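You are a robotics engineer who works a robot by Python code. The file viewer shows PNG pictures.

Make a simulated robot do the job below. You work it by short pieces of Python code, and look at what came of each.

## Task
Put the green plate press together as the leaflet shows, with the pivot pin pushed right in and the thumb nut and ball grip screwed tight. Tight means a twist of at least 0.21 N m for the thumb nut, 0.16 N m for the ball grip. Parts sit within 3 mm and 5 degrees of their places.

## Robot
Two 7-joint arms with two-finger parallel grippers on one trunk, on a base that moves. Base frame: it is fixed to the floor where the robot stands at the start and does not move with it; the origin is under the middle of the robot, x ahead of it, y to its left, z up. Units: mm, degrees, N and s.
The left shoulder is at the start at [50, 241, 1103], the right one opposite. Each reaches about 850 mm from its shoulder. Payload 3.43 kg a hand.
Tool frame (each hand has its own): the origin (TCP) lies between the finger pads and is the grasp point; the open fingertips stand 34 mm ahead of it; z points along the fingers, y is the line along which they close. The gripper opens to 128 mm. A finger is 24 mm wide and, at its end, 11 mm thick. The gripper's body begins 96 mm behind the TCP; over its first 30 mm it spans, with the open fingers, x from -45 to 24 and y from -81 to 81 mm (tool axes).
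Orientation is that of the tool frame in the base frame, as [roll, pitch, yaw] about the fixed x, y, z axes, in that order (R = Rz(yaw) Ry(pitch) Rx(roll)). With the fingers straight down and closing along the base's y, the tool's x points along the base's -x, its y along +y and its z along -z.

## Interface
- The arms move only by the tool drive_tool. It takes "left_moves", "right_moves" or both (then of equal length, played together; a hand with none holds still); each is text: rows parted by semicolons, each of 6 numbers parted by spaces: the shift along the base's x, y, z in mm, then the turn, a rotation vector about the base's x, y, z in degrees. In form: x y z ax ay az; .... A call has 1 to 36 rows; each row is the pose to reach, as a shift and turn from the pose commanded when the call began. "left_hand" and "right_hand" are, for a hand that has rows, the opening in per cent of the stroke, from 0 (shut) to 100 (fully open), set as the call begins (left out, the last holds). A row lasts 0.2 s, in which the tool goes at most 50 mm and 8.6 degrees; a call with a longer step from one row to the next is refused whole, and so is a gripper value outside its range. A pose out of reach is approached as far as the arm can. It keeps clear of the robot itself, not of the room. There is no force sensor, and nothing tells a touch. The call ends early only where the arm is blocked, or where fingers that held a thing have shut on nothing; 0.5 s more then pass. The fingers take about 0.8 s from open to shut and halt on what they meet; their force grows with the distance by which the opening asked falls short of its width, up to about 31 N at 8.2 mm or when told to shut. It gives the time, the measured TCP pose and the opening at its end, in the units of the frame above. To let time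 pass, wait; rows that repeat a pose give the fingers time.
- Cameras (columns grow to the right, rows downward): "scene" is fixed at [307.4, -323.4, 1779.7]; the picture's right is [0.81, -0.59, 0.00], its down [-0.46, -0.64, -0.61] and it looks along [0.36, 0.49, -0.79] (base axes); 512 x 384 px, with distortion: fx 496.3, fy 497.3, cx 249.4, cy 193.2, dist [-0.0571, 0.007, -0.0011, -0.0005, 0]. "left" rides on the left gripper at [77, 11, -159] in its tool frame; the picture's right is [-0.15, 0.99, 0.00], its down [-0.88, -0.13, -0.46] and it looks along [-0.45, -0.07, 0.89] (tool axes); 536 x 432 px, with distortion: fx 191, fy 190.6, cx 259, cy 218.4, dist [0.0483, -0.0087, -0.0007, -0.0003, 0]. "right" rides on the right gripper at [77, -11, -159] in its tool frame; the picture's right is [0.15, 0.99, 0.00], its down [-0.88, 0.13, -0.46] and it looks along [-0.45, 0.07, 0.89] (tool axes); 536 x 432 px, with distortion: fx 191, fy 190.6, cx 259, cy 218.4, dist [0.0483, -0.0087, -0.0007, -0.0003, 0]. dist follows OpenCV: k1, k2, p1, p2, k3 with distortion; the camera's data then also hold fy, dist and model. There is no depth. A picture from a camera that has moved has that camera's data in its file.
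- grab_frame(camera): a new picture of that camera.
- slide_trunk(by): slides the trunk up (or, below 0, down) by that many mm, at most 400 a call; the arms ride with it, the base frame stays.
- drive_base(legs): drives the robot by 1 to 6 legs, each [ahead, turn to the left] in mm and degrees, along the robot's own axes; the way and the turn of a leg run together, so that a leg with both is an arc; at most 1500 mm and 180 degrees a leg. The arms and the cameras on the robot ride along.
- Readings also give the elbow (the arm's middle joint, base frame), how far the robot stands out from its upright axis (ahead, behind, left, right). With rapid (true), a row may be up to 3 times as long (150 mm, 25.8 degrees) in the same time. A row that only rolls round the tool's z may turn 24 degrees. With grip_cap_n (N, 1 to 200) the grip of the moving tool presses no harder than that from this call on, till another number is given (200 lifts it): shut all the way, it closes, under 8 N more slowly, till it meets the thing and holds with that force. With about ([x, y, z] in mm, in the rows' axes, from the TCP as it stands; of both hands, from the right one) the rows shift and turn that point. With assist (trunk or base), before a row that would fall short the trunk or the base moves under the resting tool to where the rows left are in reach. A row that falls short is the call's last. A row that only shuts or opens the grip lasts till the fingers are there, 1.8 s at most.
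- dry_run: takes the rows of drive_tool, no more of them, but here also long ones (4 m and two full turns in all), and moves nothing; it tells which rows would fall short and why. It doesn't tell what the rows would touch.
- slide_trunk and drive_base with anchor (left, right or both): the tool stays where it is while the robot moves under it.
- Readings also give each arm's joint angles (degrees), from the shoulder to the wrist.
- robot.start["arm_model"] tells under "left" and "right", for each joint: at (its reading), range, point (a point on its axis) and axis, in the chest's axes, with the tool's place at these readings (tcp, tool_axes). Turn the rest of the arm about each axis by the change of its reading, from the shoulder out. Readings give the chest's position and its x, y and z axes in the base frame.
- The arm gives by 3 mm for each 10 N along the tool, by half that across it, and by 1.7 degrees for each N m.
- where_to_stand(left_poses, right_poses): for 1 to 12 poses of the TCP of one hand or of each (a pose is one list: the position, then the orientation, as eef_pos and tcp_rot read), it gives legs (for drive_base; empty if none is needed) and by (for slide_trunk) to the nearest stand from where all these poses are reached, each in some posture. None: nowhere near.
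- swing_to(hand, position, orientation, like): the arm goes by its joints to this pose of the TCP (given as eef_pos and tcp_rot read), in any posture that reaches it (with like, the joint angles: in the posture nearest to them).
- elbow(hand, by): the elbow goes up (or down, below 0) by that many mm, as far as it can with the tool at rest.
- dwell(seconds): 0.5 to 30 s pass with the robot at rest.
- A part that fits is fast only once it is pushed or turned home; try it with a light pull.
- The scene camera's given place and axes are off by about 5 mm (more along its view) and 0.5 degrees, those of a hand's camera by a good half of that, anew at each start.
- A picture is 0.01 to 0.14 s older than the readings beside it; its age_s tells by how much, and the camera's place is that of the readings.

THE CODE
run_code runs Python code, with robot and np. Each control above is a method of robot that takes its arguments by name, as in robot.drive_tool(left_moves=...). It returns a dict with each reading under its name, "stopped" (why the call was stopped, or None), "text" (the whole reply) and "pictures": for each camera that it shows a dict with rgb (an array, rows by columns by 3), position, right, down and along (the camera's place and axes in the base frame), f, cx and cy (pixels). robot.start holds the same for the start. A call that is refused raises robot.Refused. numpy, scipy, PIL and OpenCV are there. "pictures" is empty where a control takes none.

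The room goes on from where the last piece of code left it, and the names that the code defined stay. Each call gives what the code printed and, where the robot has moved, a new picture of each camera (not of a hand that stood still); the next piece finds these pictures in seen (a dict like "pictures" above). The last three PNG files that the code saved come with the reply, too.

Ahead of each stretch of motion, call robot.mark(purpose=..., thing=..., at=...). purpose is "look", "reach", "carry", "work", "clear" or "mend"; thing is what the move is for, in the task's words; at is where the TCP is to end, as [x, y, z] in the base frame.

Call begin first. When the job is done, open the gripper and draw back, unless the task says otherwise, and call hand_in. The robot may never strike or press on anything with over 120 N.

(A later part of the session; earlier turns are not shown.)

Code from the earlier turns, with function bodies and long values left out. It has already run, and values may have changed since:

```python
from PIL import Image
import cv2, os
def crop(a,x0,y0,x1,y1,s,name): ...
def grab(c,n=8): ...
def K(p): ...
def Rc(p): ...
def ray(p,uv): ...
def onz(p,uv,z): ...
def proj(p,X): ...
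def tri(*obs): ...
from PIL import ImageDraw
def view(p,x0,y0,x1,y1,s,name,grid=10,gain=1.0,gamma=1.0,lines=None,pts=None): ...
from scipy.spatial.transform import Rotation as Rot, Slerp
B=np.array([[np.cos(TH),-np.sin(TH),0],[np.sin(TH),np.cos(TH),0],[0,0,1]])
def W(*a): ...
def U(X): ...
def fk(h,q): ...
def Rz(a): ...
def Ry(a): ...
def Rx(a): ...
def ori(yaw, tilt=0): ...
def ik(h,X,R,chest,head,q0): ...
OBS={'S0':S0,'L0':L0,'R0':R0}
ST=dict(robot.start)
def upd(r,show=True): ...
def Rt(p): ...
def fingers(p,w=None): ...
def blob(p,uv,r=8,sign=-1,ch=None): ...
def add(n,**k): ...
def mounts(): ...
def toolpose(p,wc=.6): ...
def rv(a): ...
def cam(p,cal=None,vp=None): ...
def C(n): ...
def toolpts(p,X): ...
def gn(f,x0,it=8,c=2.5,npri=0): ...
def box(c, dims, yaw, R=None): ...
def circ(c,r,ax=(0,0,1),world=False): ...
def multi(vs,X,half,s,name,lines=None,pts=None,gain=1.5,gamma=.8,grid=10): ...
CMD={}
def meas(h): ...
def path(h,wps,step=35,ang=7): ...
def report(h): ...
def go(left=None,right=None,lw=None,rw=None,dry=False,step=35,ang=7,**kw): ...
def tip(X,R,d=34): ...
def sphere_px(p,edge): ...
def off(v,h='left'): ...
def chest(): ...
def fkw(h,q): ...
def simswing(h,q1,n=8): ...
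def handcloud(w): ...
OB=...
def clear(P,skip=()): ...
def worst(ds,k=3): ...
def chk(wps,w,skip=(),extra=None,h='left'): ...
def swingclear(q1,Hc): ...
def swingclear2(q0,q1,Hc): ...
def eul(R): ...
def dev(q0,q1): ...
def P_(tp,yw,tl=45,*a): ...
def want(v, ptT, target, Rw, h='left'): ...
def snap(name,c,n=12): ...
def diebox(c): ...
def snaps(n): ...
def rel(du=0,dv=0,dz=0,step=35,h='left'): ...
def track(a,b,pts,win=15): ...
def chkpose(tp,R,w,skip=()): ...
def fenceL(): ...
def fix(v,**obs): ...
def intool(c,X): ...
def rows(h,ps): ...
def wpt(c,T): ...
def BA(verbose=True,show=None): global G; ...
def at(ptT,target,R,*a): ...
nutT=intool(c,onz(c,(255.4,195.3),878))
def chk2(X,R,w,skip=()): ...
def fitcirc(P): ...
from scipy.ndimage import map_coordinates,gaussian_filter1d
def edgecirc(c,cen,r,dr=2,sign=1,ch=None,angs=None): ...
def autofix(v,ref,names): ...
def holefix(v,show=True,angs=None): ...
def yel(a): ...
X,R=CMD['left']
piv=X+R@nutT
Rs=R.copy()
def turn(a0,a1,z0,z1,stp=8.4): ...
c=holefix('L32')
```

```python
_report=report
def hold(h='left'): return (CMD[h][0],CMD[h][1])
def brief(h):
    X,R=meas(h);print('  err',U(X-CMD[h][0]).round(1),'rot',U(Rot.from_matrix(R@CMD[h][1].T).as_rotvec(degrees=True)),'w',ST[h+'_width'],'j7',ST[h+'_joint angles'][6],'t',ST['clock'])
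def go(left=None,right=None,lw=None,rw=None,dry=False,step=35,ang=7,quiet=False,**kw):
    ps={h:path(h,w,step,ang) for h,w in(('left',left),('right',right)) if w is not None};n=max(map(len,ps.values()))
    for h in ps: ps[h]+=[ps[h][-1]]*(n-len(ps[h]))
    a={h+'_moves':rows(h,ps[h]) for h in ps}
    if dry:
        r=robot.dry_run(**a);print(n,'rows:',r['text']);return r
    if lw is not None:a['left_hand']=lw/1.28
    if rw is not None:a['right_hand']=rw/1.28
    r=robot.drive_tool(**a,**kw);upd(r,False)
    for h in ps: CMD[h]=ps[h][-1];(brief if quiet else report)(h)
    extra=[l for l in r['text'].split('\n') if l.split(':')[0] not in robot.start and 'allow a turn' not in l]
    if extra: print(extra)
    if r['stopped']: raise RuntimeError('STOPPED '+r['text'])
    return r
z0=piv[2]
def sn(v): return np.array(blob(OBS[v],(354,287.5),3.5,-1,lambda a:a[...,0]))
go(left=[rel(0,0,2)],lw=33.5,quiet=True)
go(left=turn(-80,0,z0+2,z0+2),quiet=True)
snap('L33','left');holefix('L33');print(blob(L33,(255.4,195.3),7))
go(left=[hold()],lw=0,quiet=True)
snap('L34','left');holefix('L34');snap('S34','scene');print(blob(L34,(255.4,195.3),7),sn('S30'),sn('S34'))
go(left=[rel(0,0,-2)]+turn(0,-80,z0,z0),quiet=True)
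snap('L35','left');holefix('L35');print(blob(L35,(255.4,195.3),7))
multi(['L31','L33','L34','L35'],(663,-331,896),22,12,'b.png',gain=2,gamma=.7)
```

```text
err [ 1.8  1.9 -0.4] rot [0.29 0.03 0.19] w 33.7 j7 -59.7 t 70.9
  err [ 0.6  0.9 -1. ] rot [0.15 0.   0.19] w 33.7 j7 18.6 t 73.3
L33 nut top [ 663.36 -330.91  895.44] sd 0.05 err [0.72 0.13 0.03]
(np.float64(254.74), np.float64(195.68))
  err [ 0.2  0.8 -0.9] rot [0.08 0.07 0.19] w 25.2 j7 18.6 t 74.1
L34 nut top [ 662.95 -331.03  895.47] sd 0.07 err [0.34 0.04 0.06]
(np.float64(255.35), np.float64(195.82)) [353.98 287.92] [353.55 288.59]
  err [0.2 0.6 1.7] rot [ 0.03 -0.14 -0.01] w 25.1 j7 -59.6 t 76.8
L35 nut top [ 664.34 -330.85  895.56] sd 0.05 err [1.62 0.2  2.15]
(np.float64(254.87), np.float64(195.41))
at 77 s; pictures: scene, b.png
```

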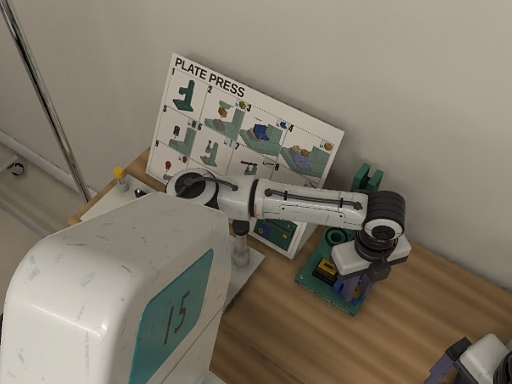

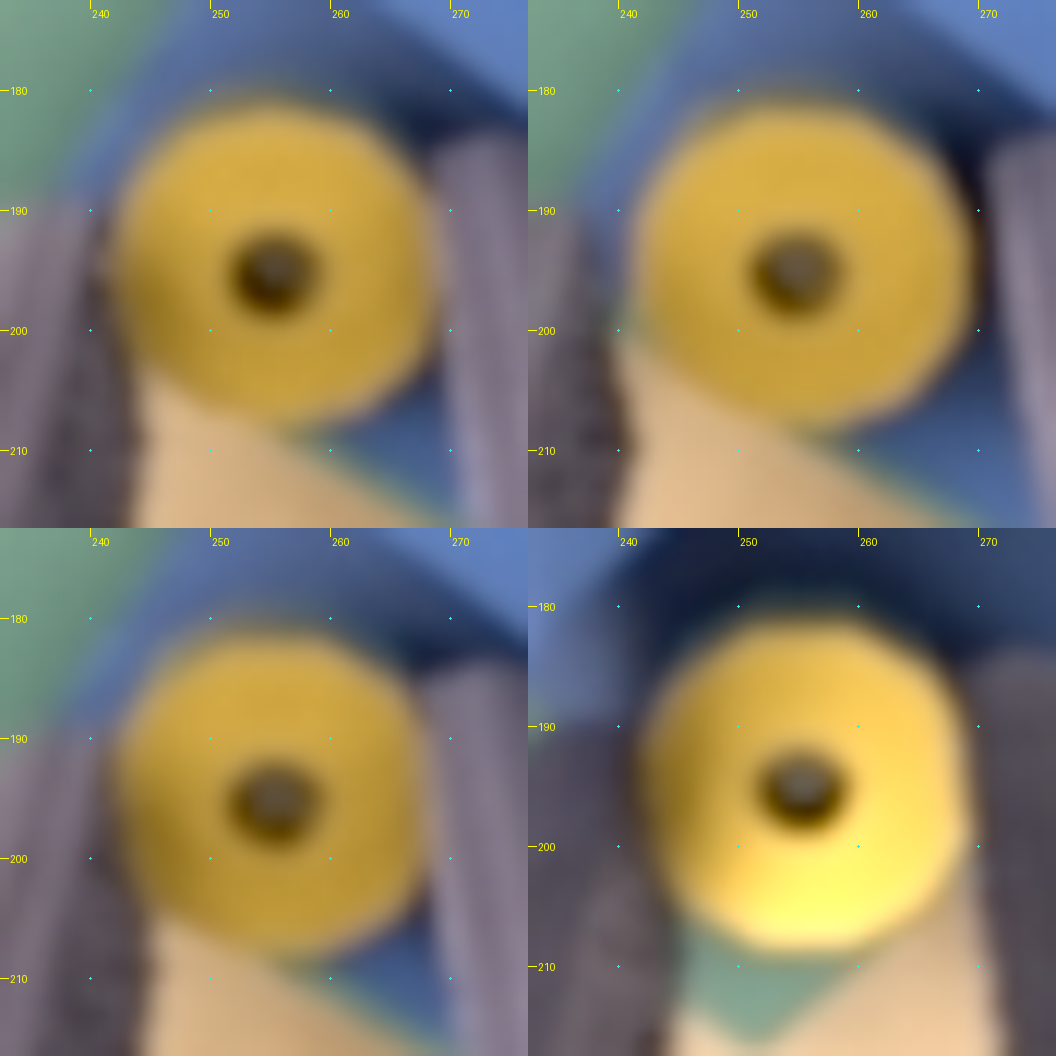

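```python
def facets(v):
    c=C(v);t=wpt(c,nutT);cen=U(onz(c,blob(OBS[v],(255.4,195.3),7),t[2]));a=c['rgb'];a=(a[...,0]-a[...,2])
    angs=np.r_[np.arange(-62,63,2),np.arange(118,243,2)];rs=[]
    for th in np.radians(angs):
        rr=np.linspace(10.5,16.5,121);X=W(cen)+np.outer(rr,c['Rt']@[np.cos(th),np.sin(th),0]);uv=proj(c,X)
        g=-gaussian_filter1d(map_coordinates(a,[uv[:,1],uv[:,0]],order=3),4,order=1);g=np.clip(g-.5*g.max(),0,None);rs.append((g*rr).sum()/g.sum())
    th=np.radians(angs);out={}
    for n in(10,12):
        A=np.c_[np.cos(n*th),np.sin(n*th),np.ones(len(th)),np.array([f(k*th) for k in(1,2,3,4) for f in(np.cos,np.sin)]).T];s=np.linalg.lstsq(A,np.array(rs),rcond=None)[0]
        out[n]=(round(float(np.hypot(*s[:2])),2),round(float(np.degrees(np.arctan2(s[1],s[0]))/n),1))
    return out
for v in('L31','L32','L33','L34','L35'):print(v,facets(v))
NS=[2]
def stroke(zg,press=2,A=80,cap=None):
    NS[0]+=1;k=NS[0];zs=[]
    def m(tag):
        v='N%d%s'%(k,tag);snap(v,'left',8);zs.append(wpt(holefix(v,False),nutT)[2]);return facets(v)
    X,R=CMD['left'];zc=(X+R@nutT)[2]
    go(left=[rel(0,0,zg-zc)],lw=33.5,quiet=True);m('a')
    go(left=turn(-80,0,zg,zg),quiet=True);fb=m('b')
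    go(left=[hold()],lw=0,quiet=True,**({} if cap is None else dict(grip_cap_n=cap)));fc=m('c')
    go(left=turn(0,-80,zg,zg-press),quiet=True);fd=m('d')
    print(k,'z',np.round(zs,2),'sink',round((zs[2]-zs[3])-(zs[1]-zs[0]),2),'facets open',fb,'gripped',fc,'end',fd)
stroke(z0+2,1.5);stroke(z0+1.5,1.5)
```

```text
L31 {10: (0.08, 16.5), 12: (0.05, -13.8)}
L32 {10: (0.05, 9.4), 12: (0.1, 6.9)}
L33 {10: (0.03, -6.2), 12: (0.07, -0.7)}
L34 {10: (0.06, 17.1), 12: (0.11, -10.2)}
L35 {10: (0.04, -10.1), 12: (0.06, -6.9)}
  err [-0.5  0.7  1.4] rot [ 0.03 -0.14 -0.01] w 33.0 j7 -59.7 t 77.6
  err [ 0.4  0.5 -0.1] rot [ 0.13 -0.28  0.09] w 33.0 j7 18.4 t 80.0
  err [-0.3  0.4  0.2] rot [-0.14  0.01 -0.01] w 26.0 j7 18.4 t 80.7
  err [1.2 0.7 1.6] rot [-0.13 -0.02 -0.01] w 26.0 j7 -59.8 t 83.1
3 z [896.36 895.58 895.48 895.71] sink 0.55 facets open {10: (0.06, -12.0), 12: (0.04, 8.1)} gripped {10: (0.12, 15.3), 12: (0.12, -14.0)} end {10: (0.06, 14.6), 12: (0.1, 11.4)}
  err [ 1.3  0.8 -1.2] rot [-0.13 -0.02 -0.01] w 33.3 j7 -59.9 t 83.7
  err [ 0.9 -0.1 -0.9] rot [-0.   -0.13  0.39] w 33.3 j7 18.5 t 86.1
  err [ 0.3  0.1 -1.4] rot [-0.2   0.09 -0.21] w 26.8 j7 18.0 t 86.8
  err [ 0.3 -0.7  0.7] rot [ 0.01 -0.   -0.01] w 26.8 j7 -59.7 t 89.2
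4 z [894.39 894.11 894.11 894.11] sink 0.27 facets open {10: (0.08, -5.3), 12: (0.12, 1.5)} gripped {10: (0.05, -17.7), 12: (0.05, -2.4)} end {10: (0.05, 4.2), 12: (0.09, 2.8)}
at 89 s; pictures: scene
```

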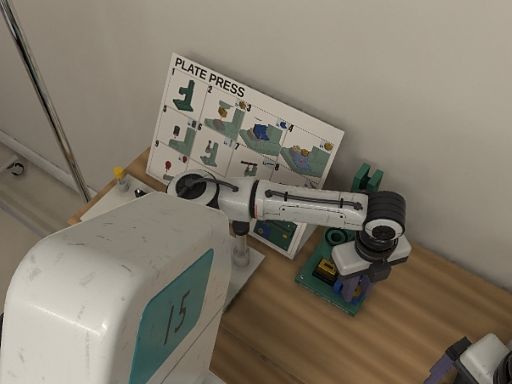

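```python
def nutz(v):
    c=C(v);o,d=ray(c,blob(OBS[v],(255.4,195.3),7));o=U(o);d=U(d);t=(np.array([663.3,-330.9])-o[:2])@d[:2]/(d[:2]@d[:2]);return round(float((o+t*d)[2]),2)
print([(v,nutz(v)) for v in('L30','L31','L33','L34','N3b','N3c','N4b','N4c')])
print([(v,nutz(v)) for v in('L32','L35','N3a','N3d','N4a','N4d')])
def strip(vs,name,box_=(236,176,276,216),s=9,gain=1.6):
    ims=[]
    for v in vs:
        a=OBS[v]['rgb'];a=a+1.5*(a-cv2.GaussianBlur(a,(0,0),1.3));view(a,*box_,s,'/tmp/t.bmp',grid=0,gain=gain,gamma=.8);im=Image.open('/tmp/t.bmp');ImageDraw.Draw(im).text((5,5),v,fill=(255,255,255));ims.append(np.array(im))
    n=4
    while len(ims)%n: ims.append(ims[0]*0)
    Image.fromarray(np.vstack([np.hstack(ims[i:i+n]) for i in range(0,len(ims),n)])).save(name)
strip(['N3a','N3b','N3c','N3d','N4a','N4b','N4c','N4d'],'a.png')
```

```text
[('L30', 896.4), ('L31', 896.6), ('L33', 896.7), ('L34', 896.73), ('N3b', 896.35), ('N3c', 896.32), ('N4b', 896.49), ('N4c', 896.26)]
[('L32', 893.92), ('L35', 893.76), ('N3a', 893.97), ('N3d', 894.05), ('N4a', 894.03), ('N4d', 893.29)]
at 89 s; pictures: a.png
```

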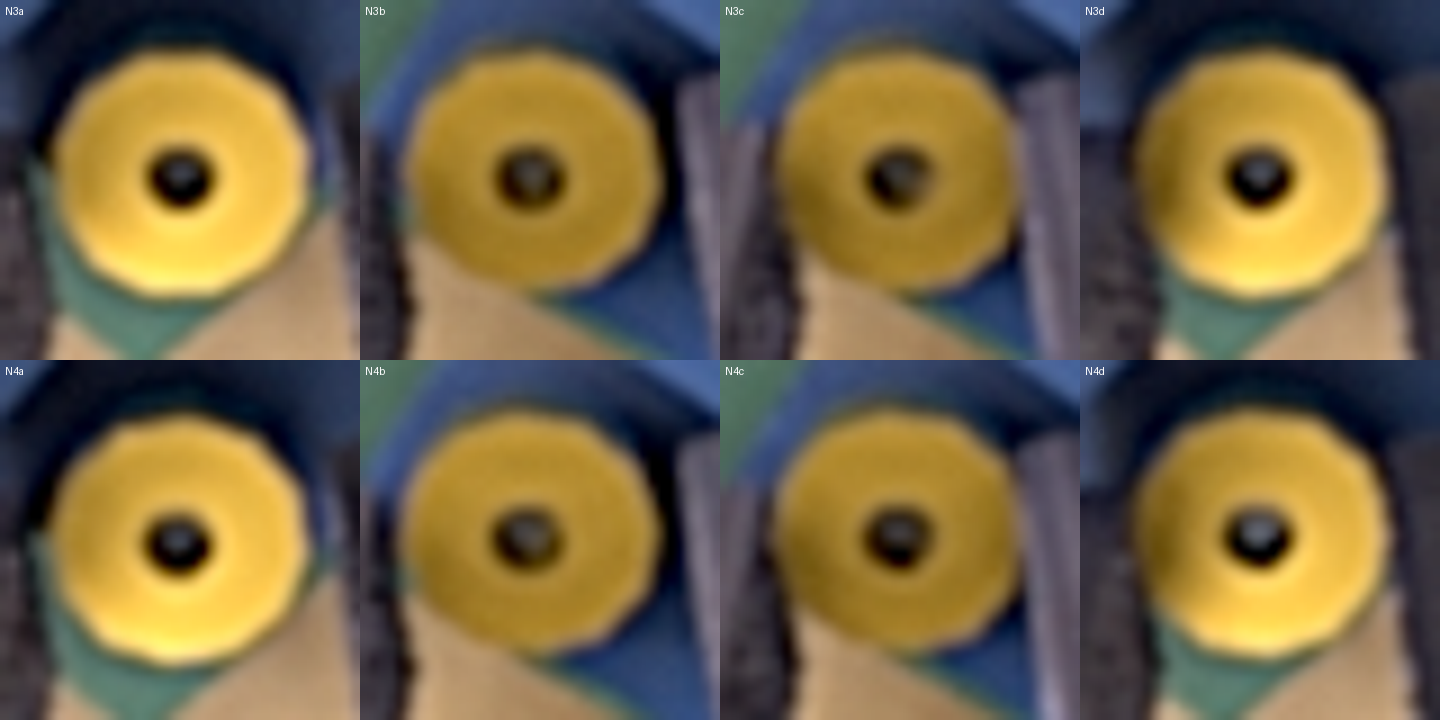

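```python
def facets(v):
    c=C(v);t=wpt(c,nutT);cen=U(onz(c,(255.4,195.3),t[2]));a=c['rgb']@[.3,.59,.11]
    angs=np.r_[np.arange(-62,63,2),np.arange(118,243,2)];rs=[];ws=[]
    for th in np.radians(angs):
        rr=np.linspace(11,16,101);X=W(cen)+np.outer(rr,c['Rt']@[np.cos(th),np.sin(th),0]);uv=proj(c,X)
        g=-gaussian_filter1d(map_coordinates(a,[uv[:,1],uv[:,0]],order=3),3,order=1);m=g.max();g=np.clip(g-.6*abs(m),1e-9,None);rs.append((g*rr).sum()/g.sum());ws.append(max(m,1e-3))
    th=np.radians(angs);w=np.array(ws);w=np.minimum(w,np.median(w))**2;rs=np.array(rs)
    A=np.c_[np.cos(12*th),np.sin(12*th),np.ones(len(th)),np.array([f(k*th) for k in(1,2,3,4,5) for f in(np.cos,np.sin)]).T];s=np.linalg.lstsq(A*w[:,None],rs*w,rcond=None)[0]
    s2=np.linalg.lstsq(A[:,:5]*w[:,None],rs*w,rcond=None)[0]
    P=W(cen)+c['Rt']@[s2[3],s2[4],0];o=U(c['position']);d=U(P)-o;tt=(np.array([663.3,-330.9])-o[:2])@d[:2]/(d[:2]@d[:2])
    return dict(amp=round(float(np.hypot(*s[:2])),2),ph=round(float(np.degrees(np.arctan2(s[1],s[0]))/12),1),z=round(float((o+tt*d)[2]),2),r=round(float(s2[2]),2))
for v in('L32','L35','N3a','N3d','N4a','N4d','L31','L33','L34','N3b','N3c','N4b','N4c'):print(v,facets(v))
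```

```text
L32 {'amp': 0.12, 'ph': 5.8, 'z': 894.04, 'r': 14.03}
L35 {'amp': 0.17, 'ph': -7.3, 'z': 893.88, 'r': 14.07}
N3a {'amp': 0.14, 'ph': -7.2, 'z': 893.95, 'r': 14.05}
N3d {'amp': 0.11, 'ph': 13.3, 'z': 894.03, 'r': 14.05}
N4a {'amp': 0.13, 'ph': 12.9, 'z': 893.73, 'r': 14.13}
N4d {'amp': 0.14, 'ph': 1.9, 'z': 892.69, 'r': 14.11}
L31 {'amp': 0.15, 'ph': 10.5, 'z': 896.24, 'r': 14.12}
L33 {'amp': 0.13, 'ph': -3.0, 'z': 895.91, 'r': 14.07}
L34 {'amp': 0.16, 'ph': -7.8, 'z': 896.11, 'r': 14.06}
N3b {'amp': 0.14, 'ph': 12.3, 'z': 895.46, 'r': 14.01}
N3c {'amp': 0.19, 'ph': 13.9, 'z': 895.96, 'r': 14.09}
N4b {'amp': 0.08, 'ph': 1.4, 'z': 895.2, 'r': 14.04}
N4c {'amp': 0.12, 'ph': 4.2, 'z': 895.65, 'r': 14.24}
at 89 s; pictures: none, as the robot has not moved
```

```python
def stroke(zg,press=2,cap=None):
    NS[0]+=1;k=NS[0];zs=[]
    def m(tag):
        v='N%d%s'%(k,tag);snap(v,'left',8);zs.append(wpt(holefix(v,False),nutT)[2]);return facets(v)
    X,R=CMD['left'];zc=(X+R@nutT)[2]
    go(left=[rel(0,0,zg-zc)],lw=33.5,quiet=True);fa=m('a')
    go(left=turn(-80,0,zg,zg),quiet=True);fb=m('b')
    go(left=[hold()],lw=0,quiet=True,**({} if cap is None else dict(grip_cap_n=cap)));fc=m('c')
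    go(left=turn(0,-80,zg-press*.7,zg-press),quiet=True);fd=m('d')
    slip=(fd['ph']-fc['ph']+15)%30-15
    print(k,'z',np.round(zs,2),'slip',round(slip,1),'\n   ',fa,fb,'\n   ',fc,fd);return slip
for i in range(3):
    if abs(stroke(z0+1.5,2))>6: break
```

```text
err [0.3 0.9 0.2] rot [-0.01  0.14 -0.01] w 33.8 j7 -59.9 t 90.0
  err [0.9 0.5 0.4] rot [0.15 0.   0.29] w 33.8 j7 18.5 t 92.3
  err [ 0.2 -0.2  0. ] rot [0.01 0.15 0.19] w 26.6 j7 18.4 t 93.1
  err [ 0.5 -0.2  1.8] rot [-0.21  0.04  0.29] w 26.6 j7 -59.5 t 95.5
5 z [895.54 895.73 895.56 895.77] slip 3.4 
    {'amp': 0.1, 'ph': 3.0, 'z': 893.82, 'r': 14.03} {'amp': 0.13, 'ph': -9.5, 'z': 895.0, 'r': 13.94} 
    {'amp': 0.14, 'ph': -9.4, 'z': 895.41, 'r': 14.21} {'amp': 0.15, 'ph': -6.0, 'z': 893.34, 'r': 13.99}
  err [-0.2  0.4 -0.3] rot [-0.15  0.12  0.29] w 33.6 j7 -59.5 t 96.1
  err [ 1.5 -0.2 -0.8] rot [ 0.07 -0.07  0.19] w 33.6 j7 18.7 t 98.5
  err [ 1.4 -0.3 -1.2] rot [-0.13  0.16  0.09] w 25.7 j7 18.3 t 99.3
  err [-0.2  1.   1. ] rot [-0.15  0.12 -0.11] w 25.1 j7 -60.1 t 101.9
6 z [894.58 894.82 894.3  894.54] slip -6.3 
    {'amp': 0.14, 'ph': -7.0, 'z': 893.08, 'r': 14.08} {'amp': 0.16, 'ph': 12.4, 'z': 894.51, 'r': 14.02} 
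    {'amp': 0.2, 'ph': 13.9, 'z': 895.08, 'r': 14.17} {'amp': 0.12, 'ph': 7.6, 'z': 892.55, 'r': 14.09}
at 102 s; pictures: scene
```

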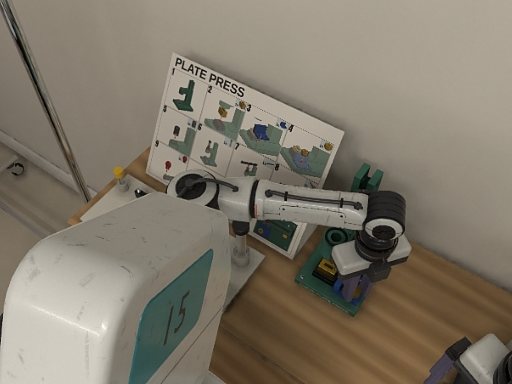

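```python
def lag(): 
    X,R=meas('left');return U(Rot.from_matrix(R@CMD['left'][1].T).as_rotvec(degrees=True))[2]
for i in range(4):
    s_=stroke(z0+1,1,cap=18)
    if abs(s_)>7 or lag()>.5: break
```

```text
err [-0.2  1.1 -0.6] rot [-0.01  0.14 -0.11] w 33.1 j7 -59.9 t 102.6
  err [ 0.7 -0.8 -0.1] rot [-0.14 -0.13  0.39] w 33.1 j7 18.8 t 105.0
  err [ 0.2 -0.1 -0.5] rot [ 0.07 -0.07  0.19] w 26.3 j7 18.4 t 106.0
  err [-0.6  0.9 -0.4] rot [-0.09  0.2   0.09] w 26.3 j7 -59.7 t 108.4
7 z [894.41 893.31 893.92 894.08] slip 1.7 
    {'amp': 0.14, 'ph': 8.4, 'z': 892.41, 'r': 14.11} {'amp': 0.14, 'ph': -1.2, 'z': 894.94, 'r': 14.12} 
    {'amp': 0.07, 'ph': -3.1, 'z': 894.4, 'r': 14.19} {'amp': 0.13, 'ph': -1.4, 'z': 892.94, 'r': 14.08}
  err [-0.3  1.9  1.1] rot [-0.09  0.2   0.09] w 33.3 j7 -59.7 t 109.1
  err [ 1.7  1.5 -0.6] rot [ 0.07 -0.07 -0.01] w 33.3 j7 18.4 t 111.7
  err [-0.6  1.   0. ] rot [-0.   -0.13 -0.01] w 27.4 j7 18.5 t 112.4
  err [ 0.6  0.  -0.1] rot [-0.21  0.04 -0.11] w 27.4 j7 -59.9 t 114.8
8 z [895.08 894.65 894.57 894.77] slip 1.9 
    {'amp': 0.14, 'ph': -1.2, 'z': 892.77, 'r': 14.01} {'amp': 0.11, 'ph': -12.0, 'z': 894.01, 'r': 13.97} 
    {'amp': 0.2, 'ph': -12.0, 'z': 894.19, 'r': 14.15} {'amp': 0.13, 'ph': -10.1, 'z': 892.23, 'r': 14.02}
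  err [ 0.7  0.3 -1.3] rot [-0.23  0.18 -0.11] w 33.1 j7 -60.0 t 115.6
  err [ 0.5  0.1 -0.6] rot [ 0.07 -0.21 -0.01] w 33.1 j7 18.2 t 118.0
  err [ 0.6 -0.2  0. ] rot [-0.2   0.09 -0.21] w 27.3 j7 18.1 t 118.7
  err [-0.8  0.   0.1] rot [-0.17  0.26 -0.21] w 27.3 j7 -60.0 t 121.1
9 z [894.55 894.37 894.22 894.34] slip -2.9 
    {'amp': 0.15, 'ph': -11.4, 'z': 892.27, 'r': 14.01} {'amp': 0.06, 'ph': 7.0, 'z': 893.6, 'r': 13.87} 
    {'amp': 0.15, 'ph': 10.1, 'z': 894.31, 'r': 14.21} {'amp': 0.1, 'ph': 7.2, 'z': 892.49, 'r': 13.99}
  err [1.1 0.4 0.3] rot [-0.11 -0.16  0.09] w 34.9 j7 -59.7 t 122.1
  err [ 0.9  0.1 -0.9] rot [ 0.01  0.01 -0.01] w 34.9 j7 18.0 t 124.7
  err [ 1.3  0.1 -0.7] rot [-0.27  0.16 -0.11] w 25.9 j7 18.0 t 125.5
  err [-0.3 -0.8  0.5] rot [-0.37  0.16  0.19] w 25.5 j7 -59.7 t 127.9
10 z [895.   894.32 894.38 894.32] slip -3.0 
    {'amp': 0.13, 'ph': 8.5, 'z': 891.73, 'r': 14.01} {'amp': 0.1, 'ph': -4.9, 'z': 893.32, 'r': 13.89} 
    {'amp': 0.07, 'ph': -5.0, 'z': 894.31, 'r': 14.19} {'amp': 0.13, 'ph': -8.0, 'z': 892.12, 'r': 13.93}
at 128 s; pictures: scene
```

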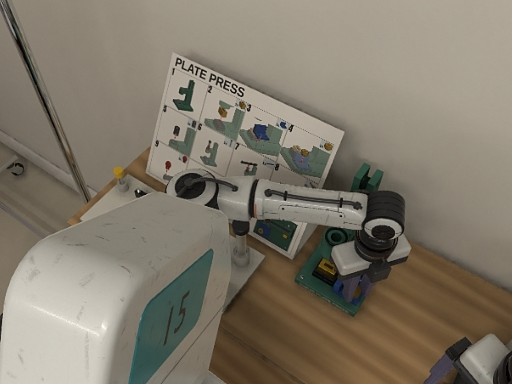

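```python
for i in range(6):
    s_=stroke(z0+.5,1)
    if abs(s_)>7 or lag()>.45: break
```

```text
err [-0.2  0.9 -0.2] rot [-0.04 -0.22  0.09] w 33.5 j7 -59.5 t 128.7
  err [ 1.  -0.1  0.1] rot [-0.08 -0.2   0.19] w 33.5 j7 18.8 t 131.1
  err [-1.4  0.2 -0.4] rot [-0.22 -0.19  0.19] w 26.4 j7 18.8 t 132.0
  err [0.5 0.6 1.9] rot [-0.09  0.2  -0.01] w 26.5 j7 -60.0 t 134.4
11 z [894.31 893.93 893.81 894.08] slip -0.3 
    {'amp': 0.13, 'ph': -7.9, 'z': 891.81, 'r': 14.04} {'amp': 0.13, 'ph': 11.8, 'z': 892.83, 'r': 13.96} 
    {'amp': 0.2, 'ph': 13.7, 'z': 893.42, 'r': 14.09} {'amp': 0.14, 'ph': 13.4, 'z': 891.68, 'r': 14.0}
  err [0.8 0.8 0.8] rot [-0.09  0.2  -0.01] w 33.7 j7 -60.0 t 134.9
  err [ 1.   0.2 -0.6] rot [-0.14 -0.13 -0.01] w 33.7 j7 18.5 t 137.4
  err [ 0.8 -0.3 -0.7] rot [-0.21 -0.05 -0.01] w 27.4 j7 18.5 t 138.1
  err [-0.3 -0.2  2.1] rot [-0.31  0.24 -0.21] w 26.9 j7 -60.1 t 140.5
12 z [894.01 894.36 894.35 894.68] slip -0.7 
    {'amp': 0.13, 'ph': 13.4, 'z': 891.69, 'r': 14.02} {'amp': 0.14, 'ph': 2.4, 'z': 892.58, 'r': 13.89} 
    {'amp': 0.07, 'ph': 2.2, 'z': 893.23, 'r': 14.11} {'amp': 0.13, 'ph': 1.5, 'z': 891.73, 'r': 13.9}
  err [ 0.5 -1.   0. ] rot [-0.23  0.18 -0.21] w 33.1 j7 -60.2 t 141.9
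  err [ 0.4 -0.2  1.5] rot [-0.14 -0.13 -0.01] w 33.1 j7 18.4 t 144.4
  err [0.8 0.2 1.5] rot [-0.14 -0.13  0.09] w 27.1 j7 18.5 t 145.1
  err [-0.4 -0.4  0.5] rot [-0.07  0.06 -0.31] w 27.2 j7 -60.1 t 147.5
13 z [895.14 894.45 894.42 894.43] slip 1.5 
    {'amp': 0.05, 'ph': 3.3, 'z': 891.68, 'r': 13.78} {'amp': 0.05, 'ph': -10.5, 'z': 893.24, 'r': 13.74} 
    {'amp': 0.12, 'ph': -10.2, 'z': 893.92, 'r': 14.11} {'amp': 0.11, 'ph': -8.7, 'z': 891.21, 'r': 13.86}
  err [1.3 0.8 0.4] rot [0.07 0.07 0.09] w 33.9 j7 -59.7 t 148.3
  err [ 0.3 -0.8 -0.1] rot [-0.   -0.13  0.29] w 33.9 j7 18.7 t 150.7
  err [ 0.6 -0.5  0. ] rot [ 0.07 -0.21  0.29] w 26.1 j7 18.7 t 151.8
  err [-0.4 -0.3 -0.1] rot [-0.05 -0.08 -0.31] w 25.5 j7 -59.8 t 154.2
14 z [894.24 894.6  894.68 894.73] slip -8.4 
    {'amp': 0.11, 'ph': -7.7, 'z': 890.75, 'r': 13.98} {'amp': 0.12, 'ph': 12.6, 'z': 892.44, 'r': 13.83} 
    {'amp': 0.17, 'ph': 13.4, 'z': 893.14, 'r': 14.1} {'amp': 0.09, 'ph': 5.0, 'z': 891.11, 'r': 13.88}
at 154 s; pictures: scene
```

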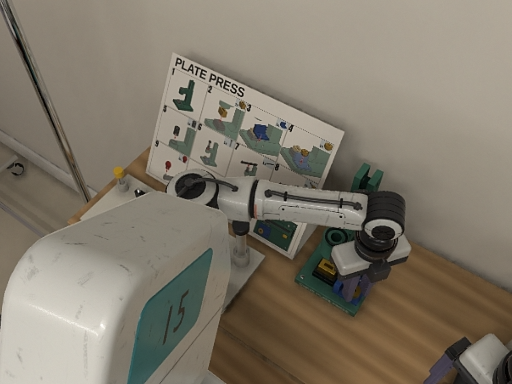

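```python
for i in range(5):
    s_=stroke(z0,1)
    if abs(s_)>7 or lag()>.45: break
```

```text
err [ 0.4 -0.6  0. ] rot [-0.07  0.06 -0.01] w 33.2 j7 -59.7 t 154.9
  err [-0.6 -0.1  1.2] rot [ 0.07 -0.07  0.29] w 33.2 j7 18.8 t 157.3
  err [-0.4  0.   1.2] rot [ 0.13 -0.28 -0.21] w 26.4 j7 18.4 t 158.2
  err [0.9 0.1 1.7] rot [ 0.09 -0.07 -0.01] w 26.6 j7 -59.7 t 160.6
15 z [893.42 894.17 893.97 894.11] slip 1.4 
    {'amp': 0.1, 'ph': 8.1, 'z': 891.11, 'r': 13.97} {'amp': 0.09, 'ph': -2.5, 'z': 892.08, 'r': 13.85} 
    {'amp': 0.07, 'ph': -3.6, 'z': 892.91, 'r': 14.1} {'amp': 0.1, 'ph': -2.2, 'z': 890.69, 'r': 13.94}
  err [1.2 0.3 0.4] rot [ 0.07  0.07 -0.01] w 33.3 j7 -59.9 t 162.1
  err [0.3 0.9 0.3] rot [ 0.21 -0.07 -0.11] w 33.3 j7 18.3 t 164.7
  err [-0.2  0.5  0.3] rot [ 0.08  0.07 -0.11] w 27.3 j7 18.3 t 165.4
  err [ 0.6 -0.   0.9] rot [ 0.01 -0.    0.29] w 27.2 j7 -59.8 t 167.9
16 z [893.82 893.8  893.75 893.91] slip 2.2 
    {'amp': 0.13, 'ph': -0.6, 'z': 890.57, 'r': 13.99} {'amp': 0.13, 'ph': -11.7, 'z': 891.7, 'r': 13.87} 
    {'amp': 0.19, 'ph': -12.5, 'z': 892.5, 'r': 14.14} {'amp': 0.12, 'ph': -10.3, 'z': 889.95, 'r': 13.93}
  err [ 0.5 -0.  -0.3] rot [-0.01  0.14 -0.11] w 33.3 j7 -59.9 t 168.6
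  err [1.1 1.7 0.2] rot [0.01 0.01 0.49] w 33.3 j7 18.5 t 171.0
  err [ 0.6 -0.9  0.5] rot [-0.13  0.16  0.19] w 27.1 j7 18.3 t 172.0
  err [-0.6 -0.7  1.3] rot [-0.11 -0.16 -0.11] w 27.1 j7 -59.8 t 174.4
17 z [893.74 893.48 893.53 893.42] slip -3.3 
    {'amp': 0.12, 'ph': -10.5, 'z': 890.61, 'r': 13.95} {'amp': 0.03, 'ph': 1.8, 'z': 891.54, 'r': 13.72} 
    {'amp': 0.11, 'ph': 10.0, 'z': 892.35, 'r': 13.95} {'amp': 0.09, 'ph': 6.7, 'z': 889.26, 'r': 13.89}
  err [0.5 1.8 0.6] rot [-0.33 -0.12 -0.01] w 34.6 j7 -59.8 t 175.2
  err [ 1.5 -0.4  0.7] rot [-0.06  0.08  0.39] w 34.6 j7 18.4 t 177.6
  err [-0.3 -0.3 -1.1] rot [0.02 0.29 0.09] w 25.9 j7 18.2 t 178.4
  err [-0.3  0.1  0.6] rot [-0.11  0.34 -0.01] w 25.1 j7 -59.9 t 180.8
18 z [894.04 893.7  893.52 893.56] slip -1.4 
    {'amp': 0.14, 'ph': 8.5, 'z': 889.55, 'r': 13.91} {'amp': 0.1, 'ph': -3.6, 'z': 891.9, 'r': 13.76} 
    {'amp': 0.1, 'ph': -6.9, 'z': 892.15, 'r': 14.02} {'amp': 0.09, 'ph': -8.3, 'z': 890.89, 'r': 13.74}
  err [1.6 0.9 0. ] rot [-0.17  0.26 -0.21] w 33.2 j7 -60.2 t 181.5
  err [ 0.4  0.4 -0.2] rot [-0.   -0.13 -0.01] w 33.2 j7 18.5 t 183.9
  err [ 0.1 -0.2  1.6] rot [-0.28 -0.12 -0.01] w 26.5 j7 18.5 t 185.0
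  err [ 1.6  1.2 -0.4] rot [0.27 0.17 0.19] w 26.0 j7 -59.9 t 187.6
19 z [894.49 893.47 893.58 892.93] slip -12.1 
    {'amp': 0.12, 'ph': -8.1, 'z': 889.14, 'r': 13.83} {'amp': 0.11, 'ph': 12.1, 'z': 890.39, 'r': 13.82} 
    {'amp': 0.2, 'ph': 13.6, 'z': 892.13, 'r': 14.03} {'amp': 0.11, 'ph': 1.5, 'z': 888.68, 'r': 13.95}
at 188 s; pictures: scene
```

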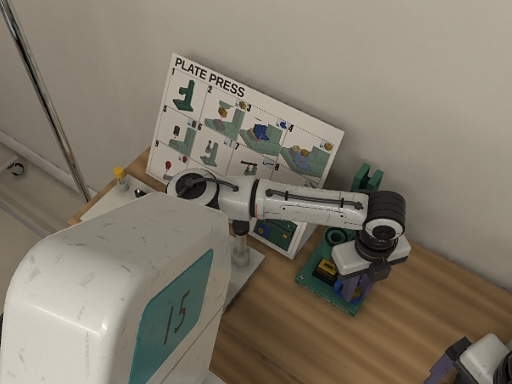

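```python
def dyaw(a,b,z=858):
    ca=C(a);g=lambda p:np.clip(p['rgb'].mean(2)*110/np.median(p['rgb'][:250].mean(2)),0,255).astype(np.uint8)
    ga,gb=g(OBS[a]),g(OBS[b]);m=np.zeros(ga.shape,np.uint8);m[5:235,5:-5]=255;m[170:,185:330]=0
    hull=np.vstack([proj(ca,circ((676,-265,zz),28)[0]) for zz in(960,1012)]);cv2.fillConvexPoly(m,cv2.convexHull(hull.astype(np.int32)),0)
    p0=cv2.goodFeaturesToTrack(ga,60,.02,6,mask=m);p1,st,_=cv2.calcOpticalFlowPyrLK(ga,gb,p0,None,winSize=(13,13),maxLevel=1,criteria=(3,50,.001))
    A=np.array([onz(ca,q,z) for q in p0[:,0]]);Bq=np.array([onz(ca,q,z) for q in p1[:,0]]);ok=(A@B)[:,0]>470
    za,zb=(A[:,0]+1j*A[:,1])[ok],(Bq[:,0]+1j*Bq[:,1])[ok];w=np.ones(len(za))
    for it in range(6):
        s=np.linalg.lstsq(np.c_[za,np.ones(len(za))]*w[:,None],zb*w,rcond=None)[0];r=abs(s[0]*za+s[1]-zb);w=1/np.sqrt(1+(r/.15)**2)
    return round(-np.degrees(np.angle(s[0])),3),int(ok.sum()),round(float(np.median(r)),2)
print([dyaw('N%dd'%k,'N%da'%(k+1)) for k in range(12,19)])
def m(v): snap(v,'left',12);holefix(v,False);return facets(v)
zg=z0-.5
go(left=[rel(0,0,.5)],lw=33.5,quiet=True);print(m('N20a'),dyaw('N19d','N20a'))
go(left=turn(-80,0,zg,zg),quiet=True);print(m('N20b'))
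go(left=[hold()],lw=0,quiet=True);print(m('N20c'))
go(left=turn(0,-12,zg,zg),quiet=True);print(m('N20e'))
NS[0]=20
```

```text
[(np.float64(-0.166), 16, 0.23), (np.float64(0.522), 18, 0.52), (np.float64(0.005), 16, 0.62), (np.float64(-0.116), 13, 0.18), (np.float64(-0.254), 17, 0.25), (np.float64(0.161), 18, 0.6), (np.float64(-0.162), 18, 0.56)]
  err [ 1.6  1.2 -0.9] rot [0.27 0.17 0.19] w 34.0 j7 -59.9 t 188.4
{'amp': 0.12, 'ph': 2.3, 'z': 888.64, 'r': 13.94} (np.float64(-0.016), 14, 0.07)
  err [1.7 0.8 1. ] rot [-0.13  0.16  0.09] w 34.0 j7 18.1 t 190.8
{'amp': 0.05, 'ph': -9.5, 'z': 891.98, 'r': 13.68}
  err [-0.3 -0.4  0.7] rot [-0.14 -0.13  0.19] w 27.4 j7 18.6 t 191.8
{'amp': 0.14, 'ph': -10.5, 'z': 892.17, 'r': 14.08}
  err [0.9 1.  0.1] rot [-0.22 -0.01  0.19] w 27.2 j7 7.0 t 192.6
{'amp': 0.16, 'ph': 10.6, 'z': 891.13, 'r': 14.08}
at 193 s; pictures: scene, left
```

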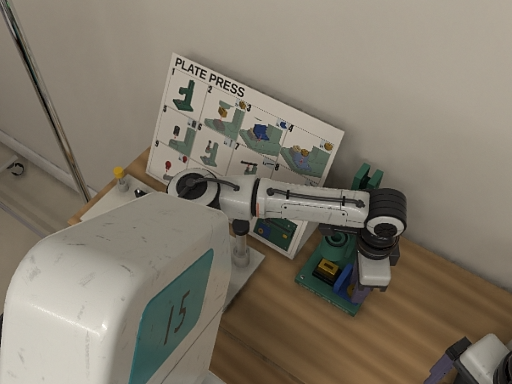

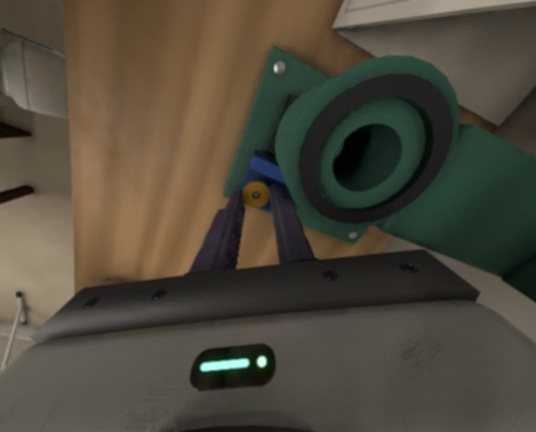

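```python
go(left=[hold()],lw=0,quiet=True,grip_cap_n=200)
a=-12
for i in range(4):
    go(left=turn(a,a-12,zg,zg),quiet=True);a-=12;print(a,m('N20f%d'%i),'lag',lag())
    if lag()>1.2: break
```

```text
err [0.9 1.  0.1] rot [-0.22 -0.01  0.19] w 26.9 j7 6.9 t 193.2
  err [ 0.3 -0.2  0.5] rot [-0.37  0.2  -0.21] w 25.7 j7 -5.4 t 194.0
-24 {'amp': 0.07, 'ph': 0.4, 'z': 893.84, 'r': 13.93} lag -0.21373809925502096
  err [-0.1  1.  -0.6] rot [-0.31  0.17  0.49] w 25.3 j7 -16.3 t 194.8
-36 {'amp': 0.58, 'ph': -12.1, 'z': 891.31, 'r': 13.67} lag 0.4863549492021454
  err [0.7 1.8 0.2] rot [-0.16  0.32  0.79] w 26.3 j7 -28.0 t 195.6
-48 {'amp': 0.08, 'ph': -6.2, 'z': 888.62, 'r': 13.99} lag 0.7865218283499062
  err [1.3 0.2 0.1] rot [-0.12  0.25  0.39] w 27.1 j7 -40.2 t 196.3
-60 {'amp': 0.08, 'ph': -4.0, 'z': 890.31, 'r': 13.87} lag 0.386531894998506
at 196 s; pictures: scene, left
```

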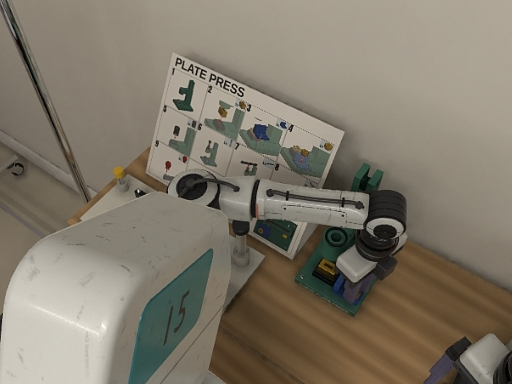

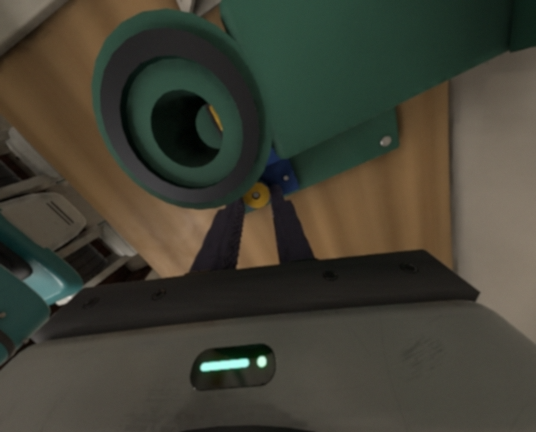

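```python
multi(['L17','L18','L10','S0'],(534,-78,880),27,10,'a.png',gain=1.7,gamma=.8,lines=circ((534,-78,897),14.5)+circ((534,-78,861),14.5))
multi(['L16','L11','L7','S0'],(609,-97,990),55,5,'b.png',gain=1.7,gamma=.8,lines=circ((609,-97,997),16)+circ((609,-97,987),16))
multi(['L16','L11','L7','S0'],(609,-97,890),55,5,'c.png',gain=1.7,gamma=.8,lines=circ((609,-97,861),16)+circ((609,-97,895),16)+circ((609,-97,895),9))
```

```text
at 196 s; pictures: a.png, b.png, c.png
```

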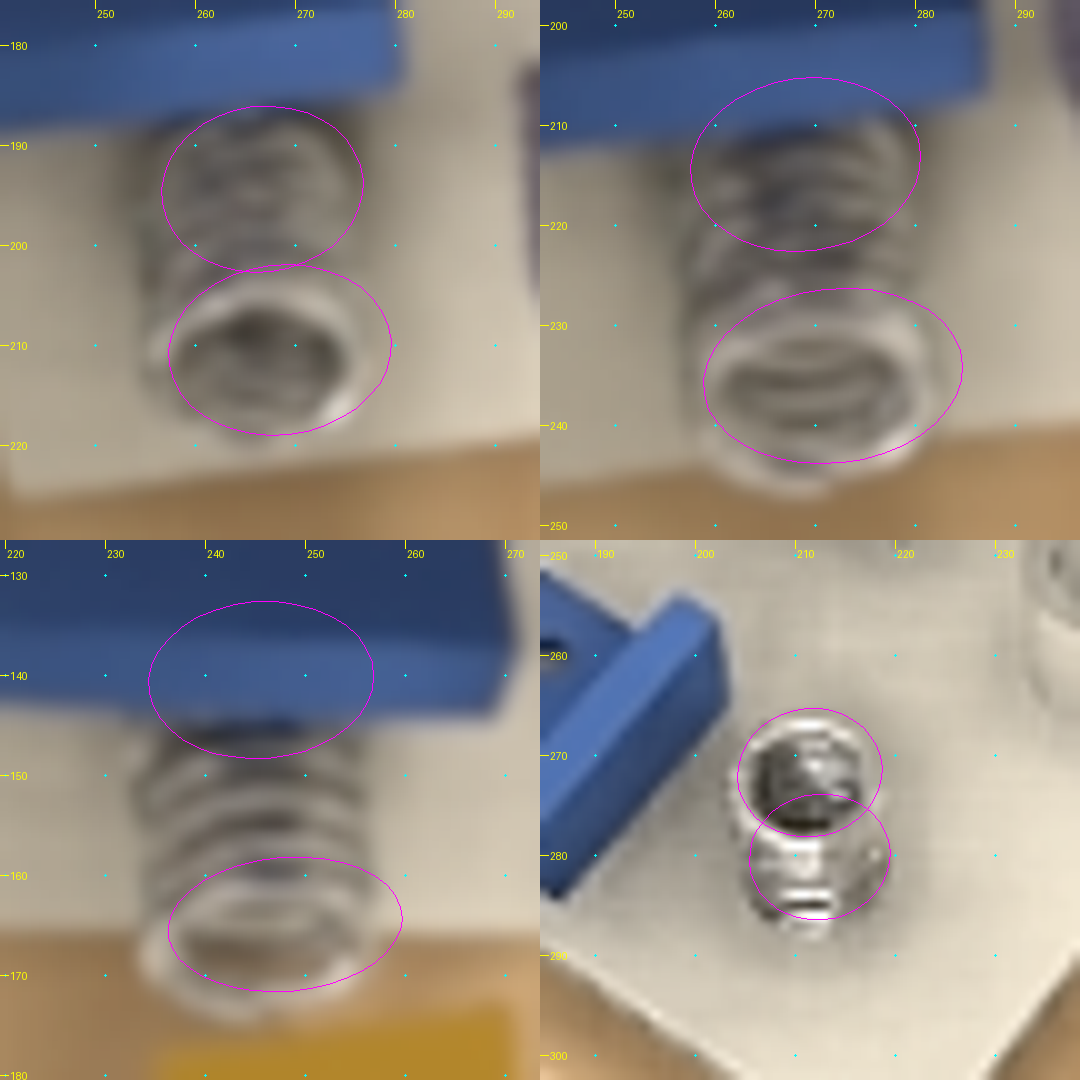

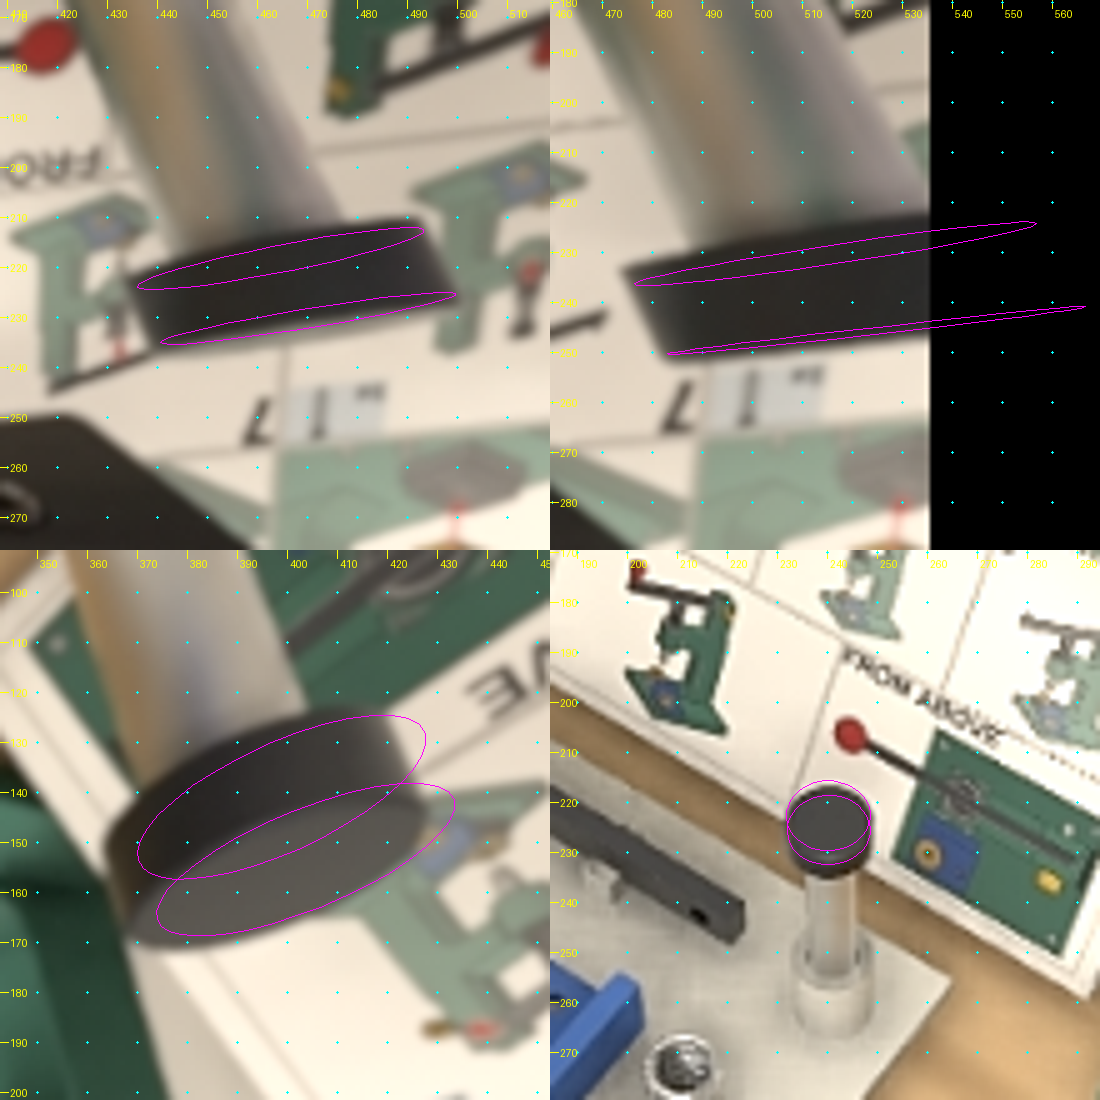

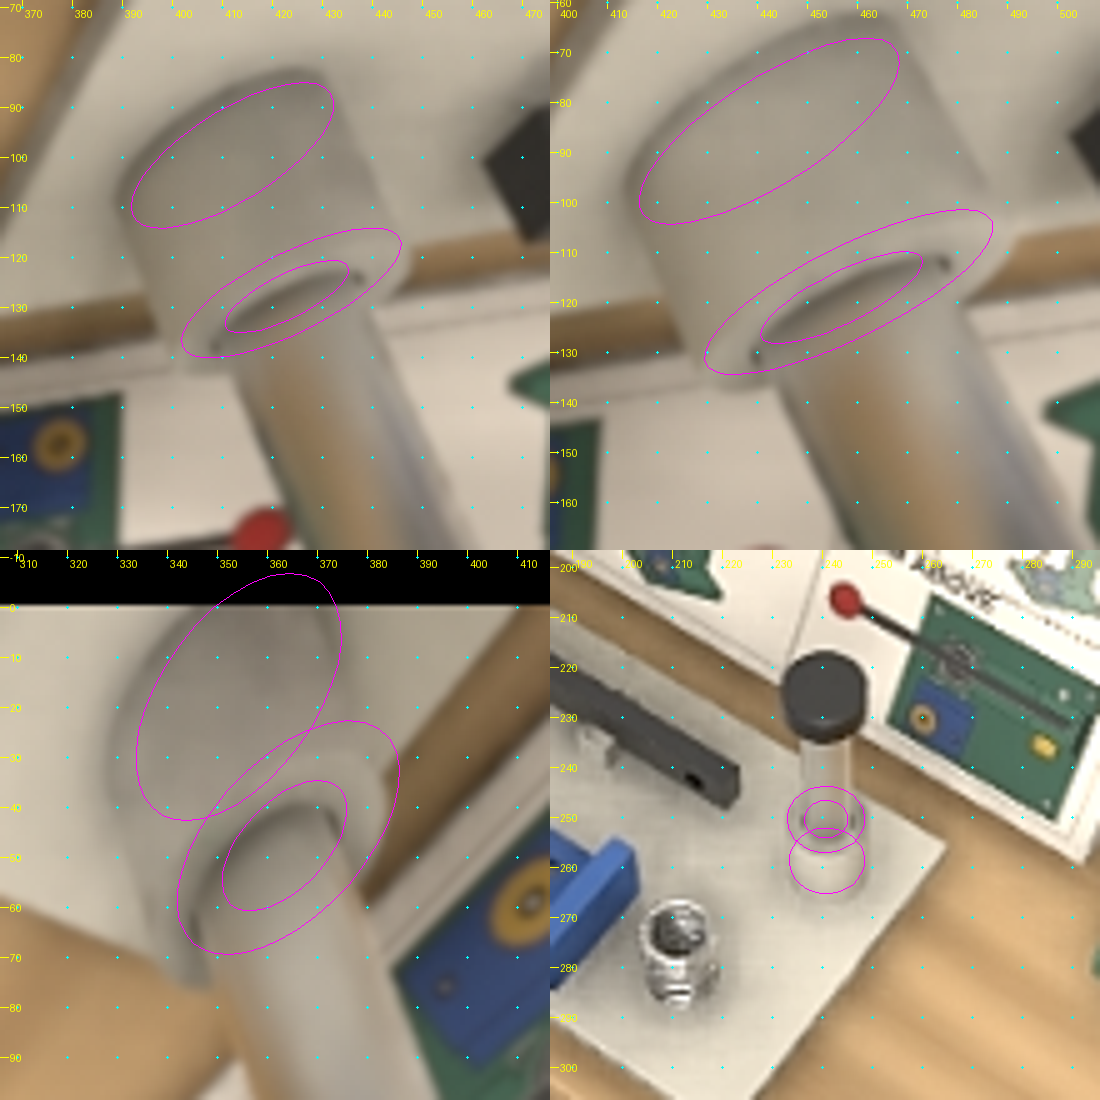

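```python
OB['tnut']=('c',(663.3,-331),14,860,892)
spr=np.array([531.3,-78.5,901]);sprT=np.array([0,0,14.]);Rsp=ori(20)
robot.mark(purpose='clear',thing='thumb nut',at=rel(0,0,45)[0].round(1).tolist())
go(left=[hold()],lw=36,quiet=True)
print(m('N21a'))
wp=[rel(0,0,32,32),P_((590,-325,950),-85,0),P_((525,-190,960),-20,0),at(sprT,spr+[0,-15,60],ori(15)),at(sprT,spr+[0,0,40],Rsp,20)]
chk(wp,48,skip=('tnut',));r=go(left=wp,dry=True,ang=8.3)
if 'every row' in r['text']:
    go(left=wp[:1],quiet=True);snap('L36','left');snap('R36','right');snap('S36','scene')
    robot.mark(purpose='reach',thing='spring',at=at(sprT,spr,Rsp)[0].round(1).tolist())
    go(left=wp[1:],lw=48,ang=8.3)
    c=snaps(37)
    multi(['L37'],spr-[0,0,15],35,14,'a.png',gain=1.5,lines=circ(spr,15)+circ(spr-[0,0,40],15))
    multi(['R37','S37'],(663.3,-331,885),24,14,'b.png',gain=2,gamma=.7,lines=circ((663.3,-331,891),14)+circ((663.3,-331,874.5),14))
```

```text
err [1.3 0.3 0.1] rot [ 0.07  0.51 -0.11] w 35.9 j7 -40.7 t 197.3
{'amp': 0.1, 'ph': 0.6, 'z': 889.9, 'r': 13.74}
clearance [('fwall', 14.3), ('spring', 23.0), ('base', 25.0), ('head', 26.2)]
19 rows: every row is in reach
  err [0.  2.  1.3] rot [ 0.01  0.32 -0.21] w 35.9 j7 -41.5 t 198.0
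left at [530.9 -78.6 955.4] err [-0.4 -0.1  0.4] rot err [-0.19 -0.07 -0.  ] w 47.8 q [105.5, 50.4, -89.5, 123.2, 105.1, -94.7, 95.5] elbow [ 435.  208. 1161.] chest [241.3, -180.7, 1102.0] t 202.0
L37 true-cmd [-0.54 -0.24  1.28] [-0.2  -0.08  0.09]
at 202 s; pictures: scene, left, a.png, b.png
```

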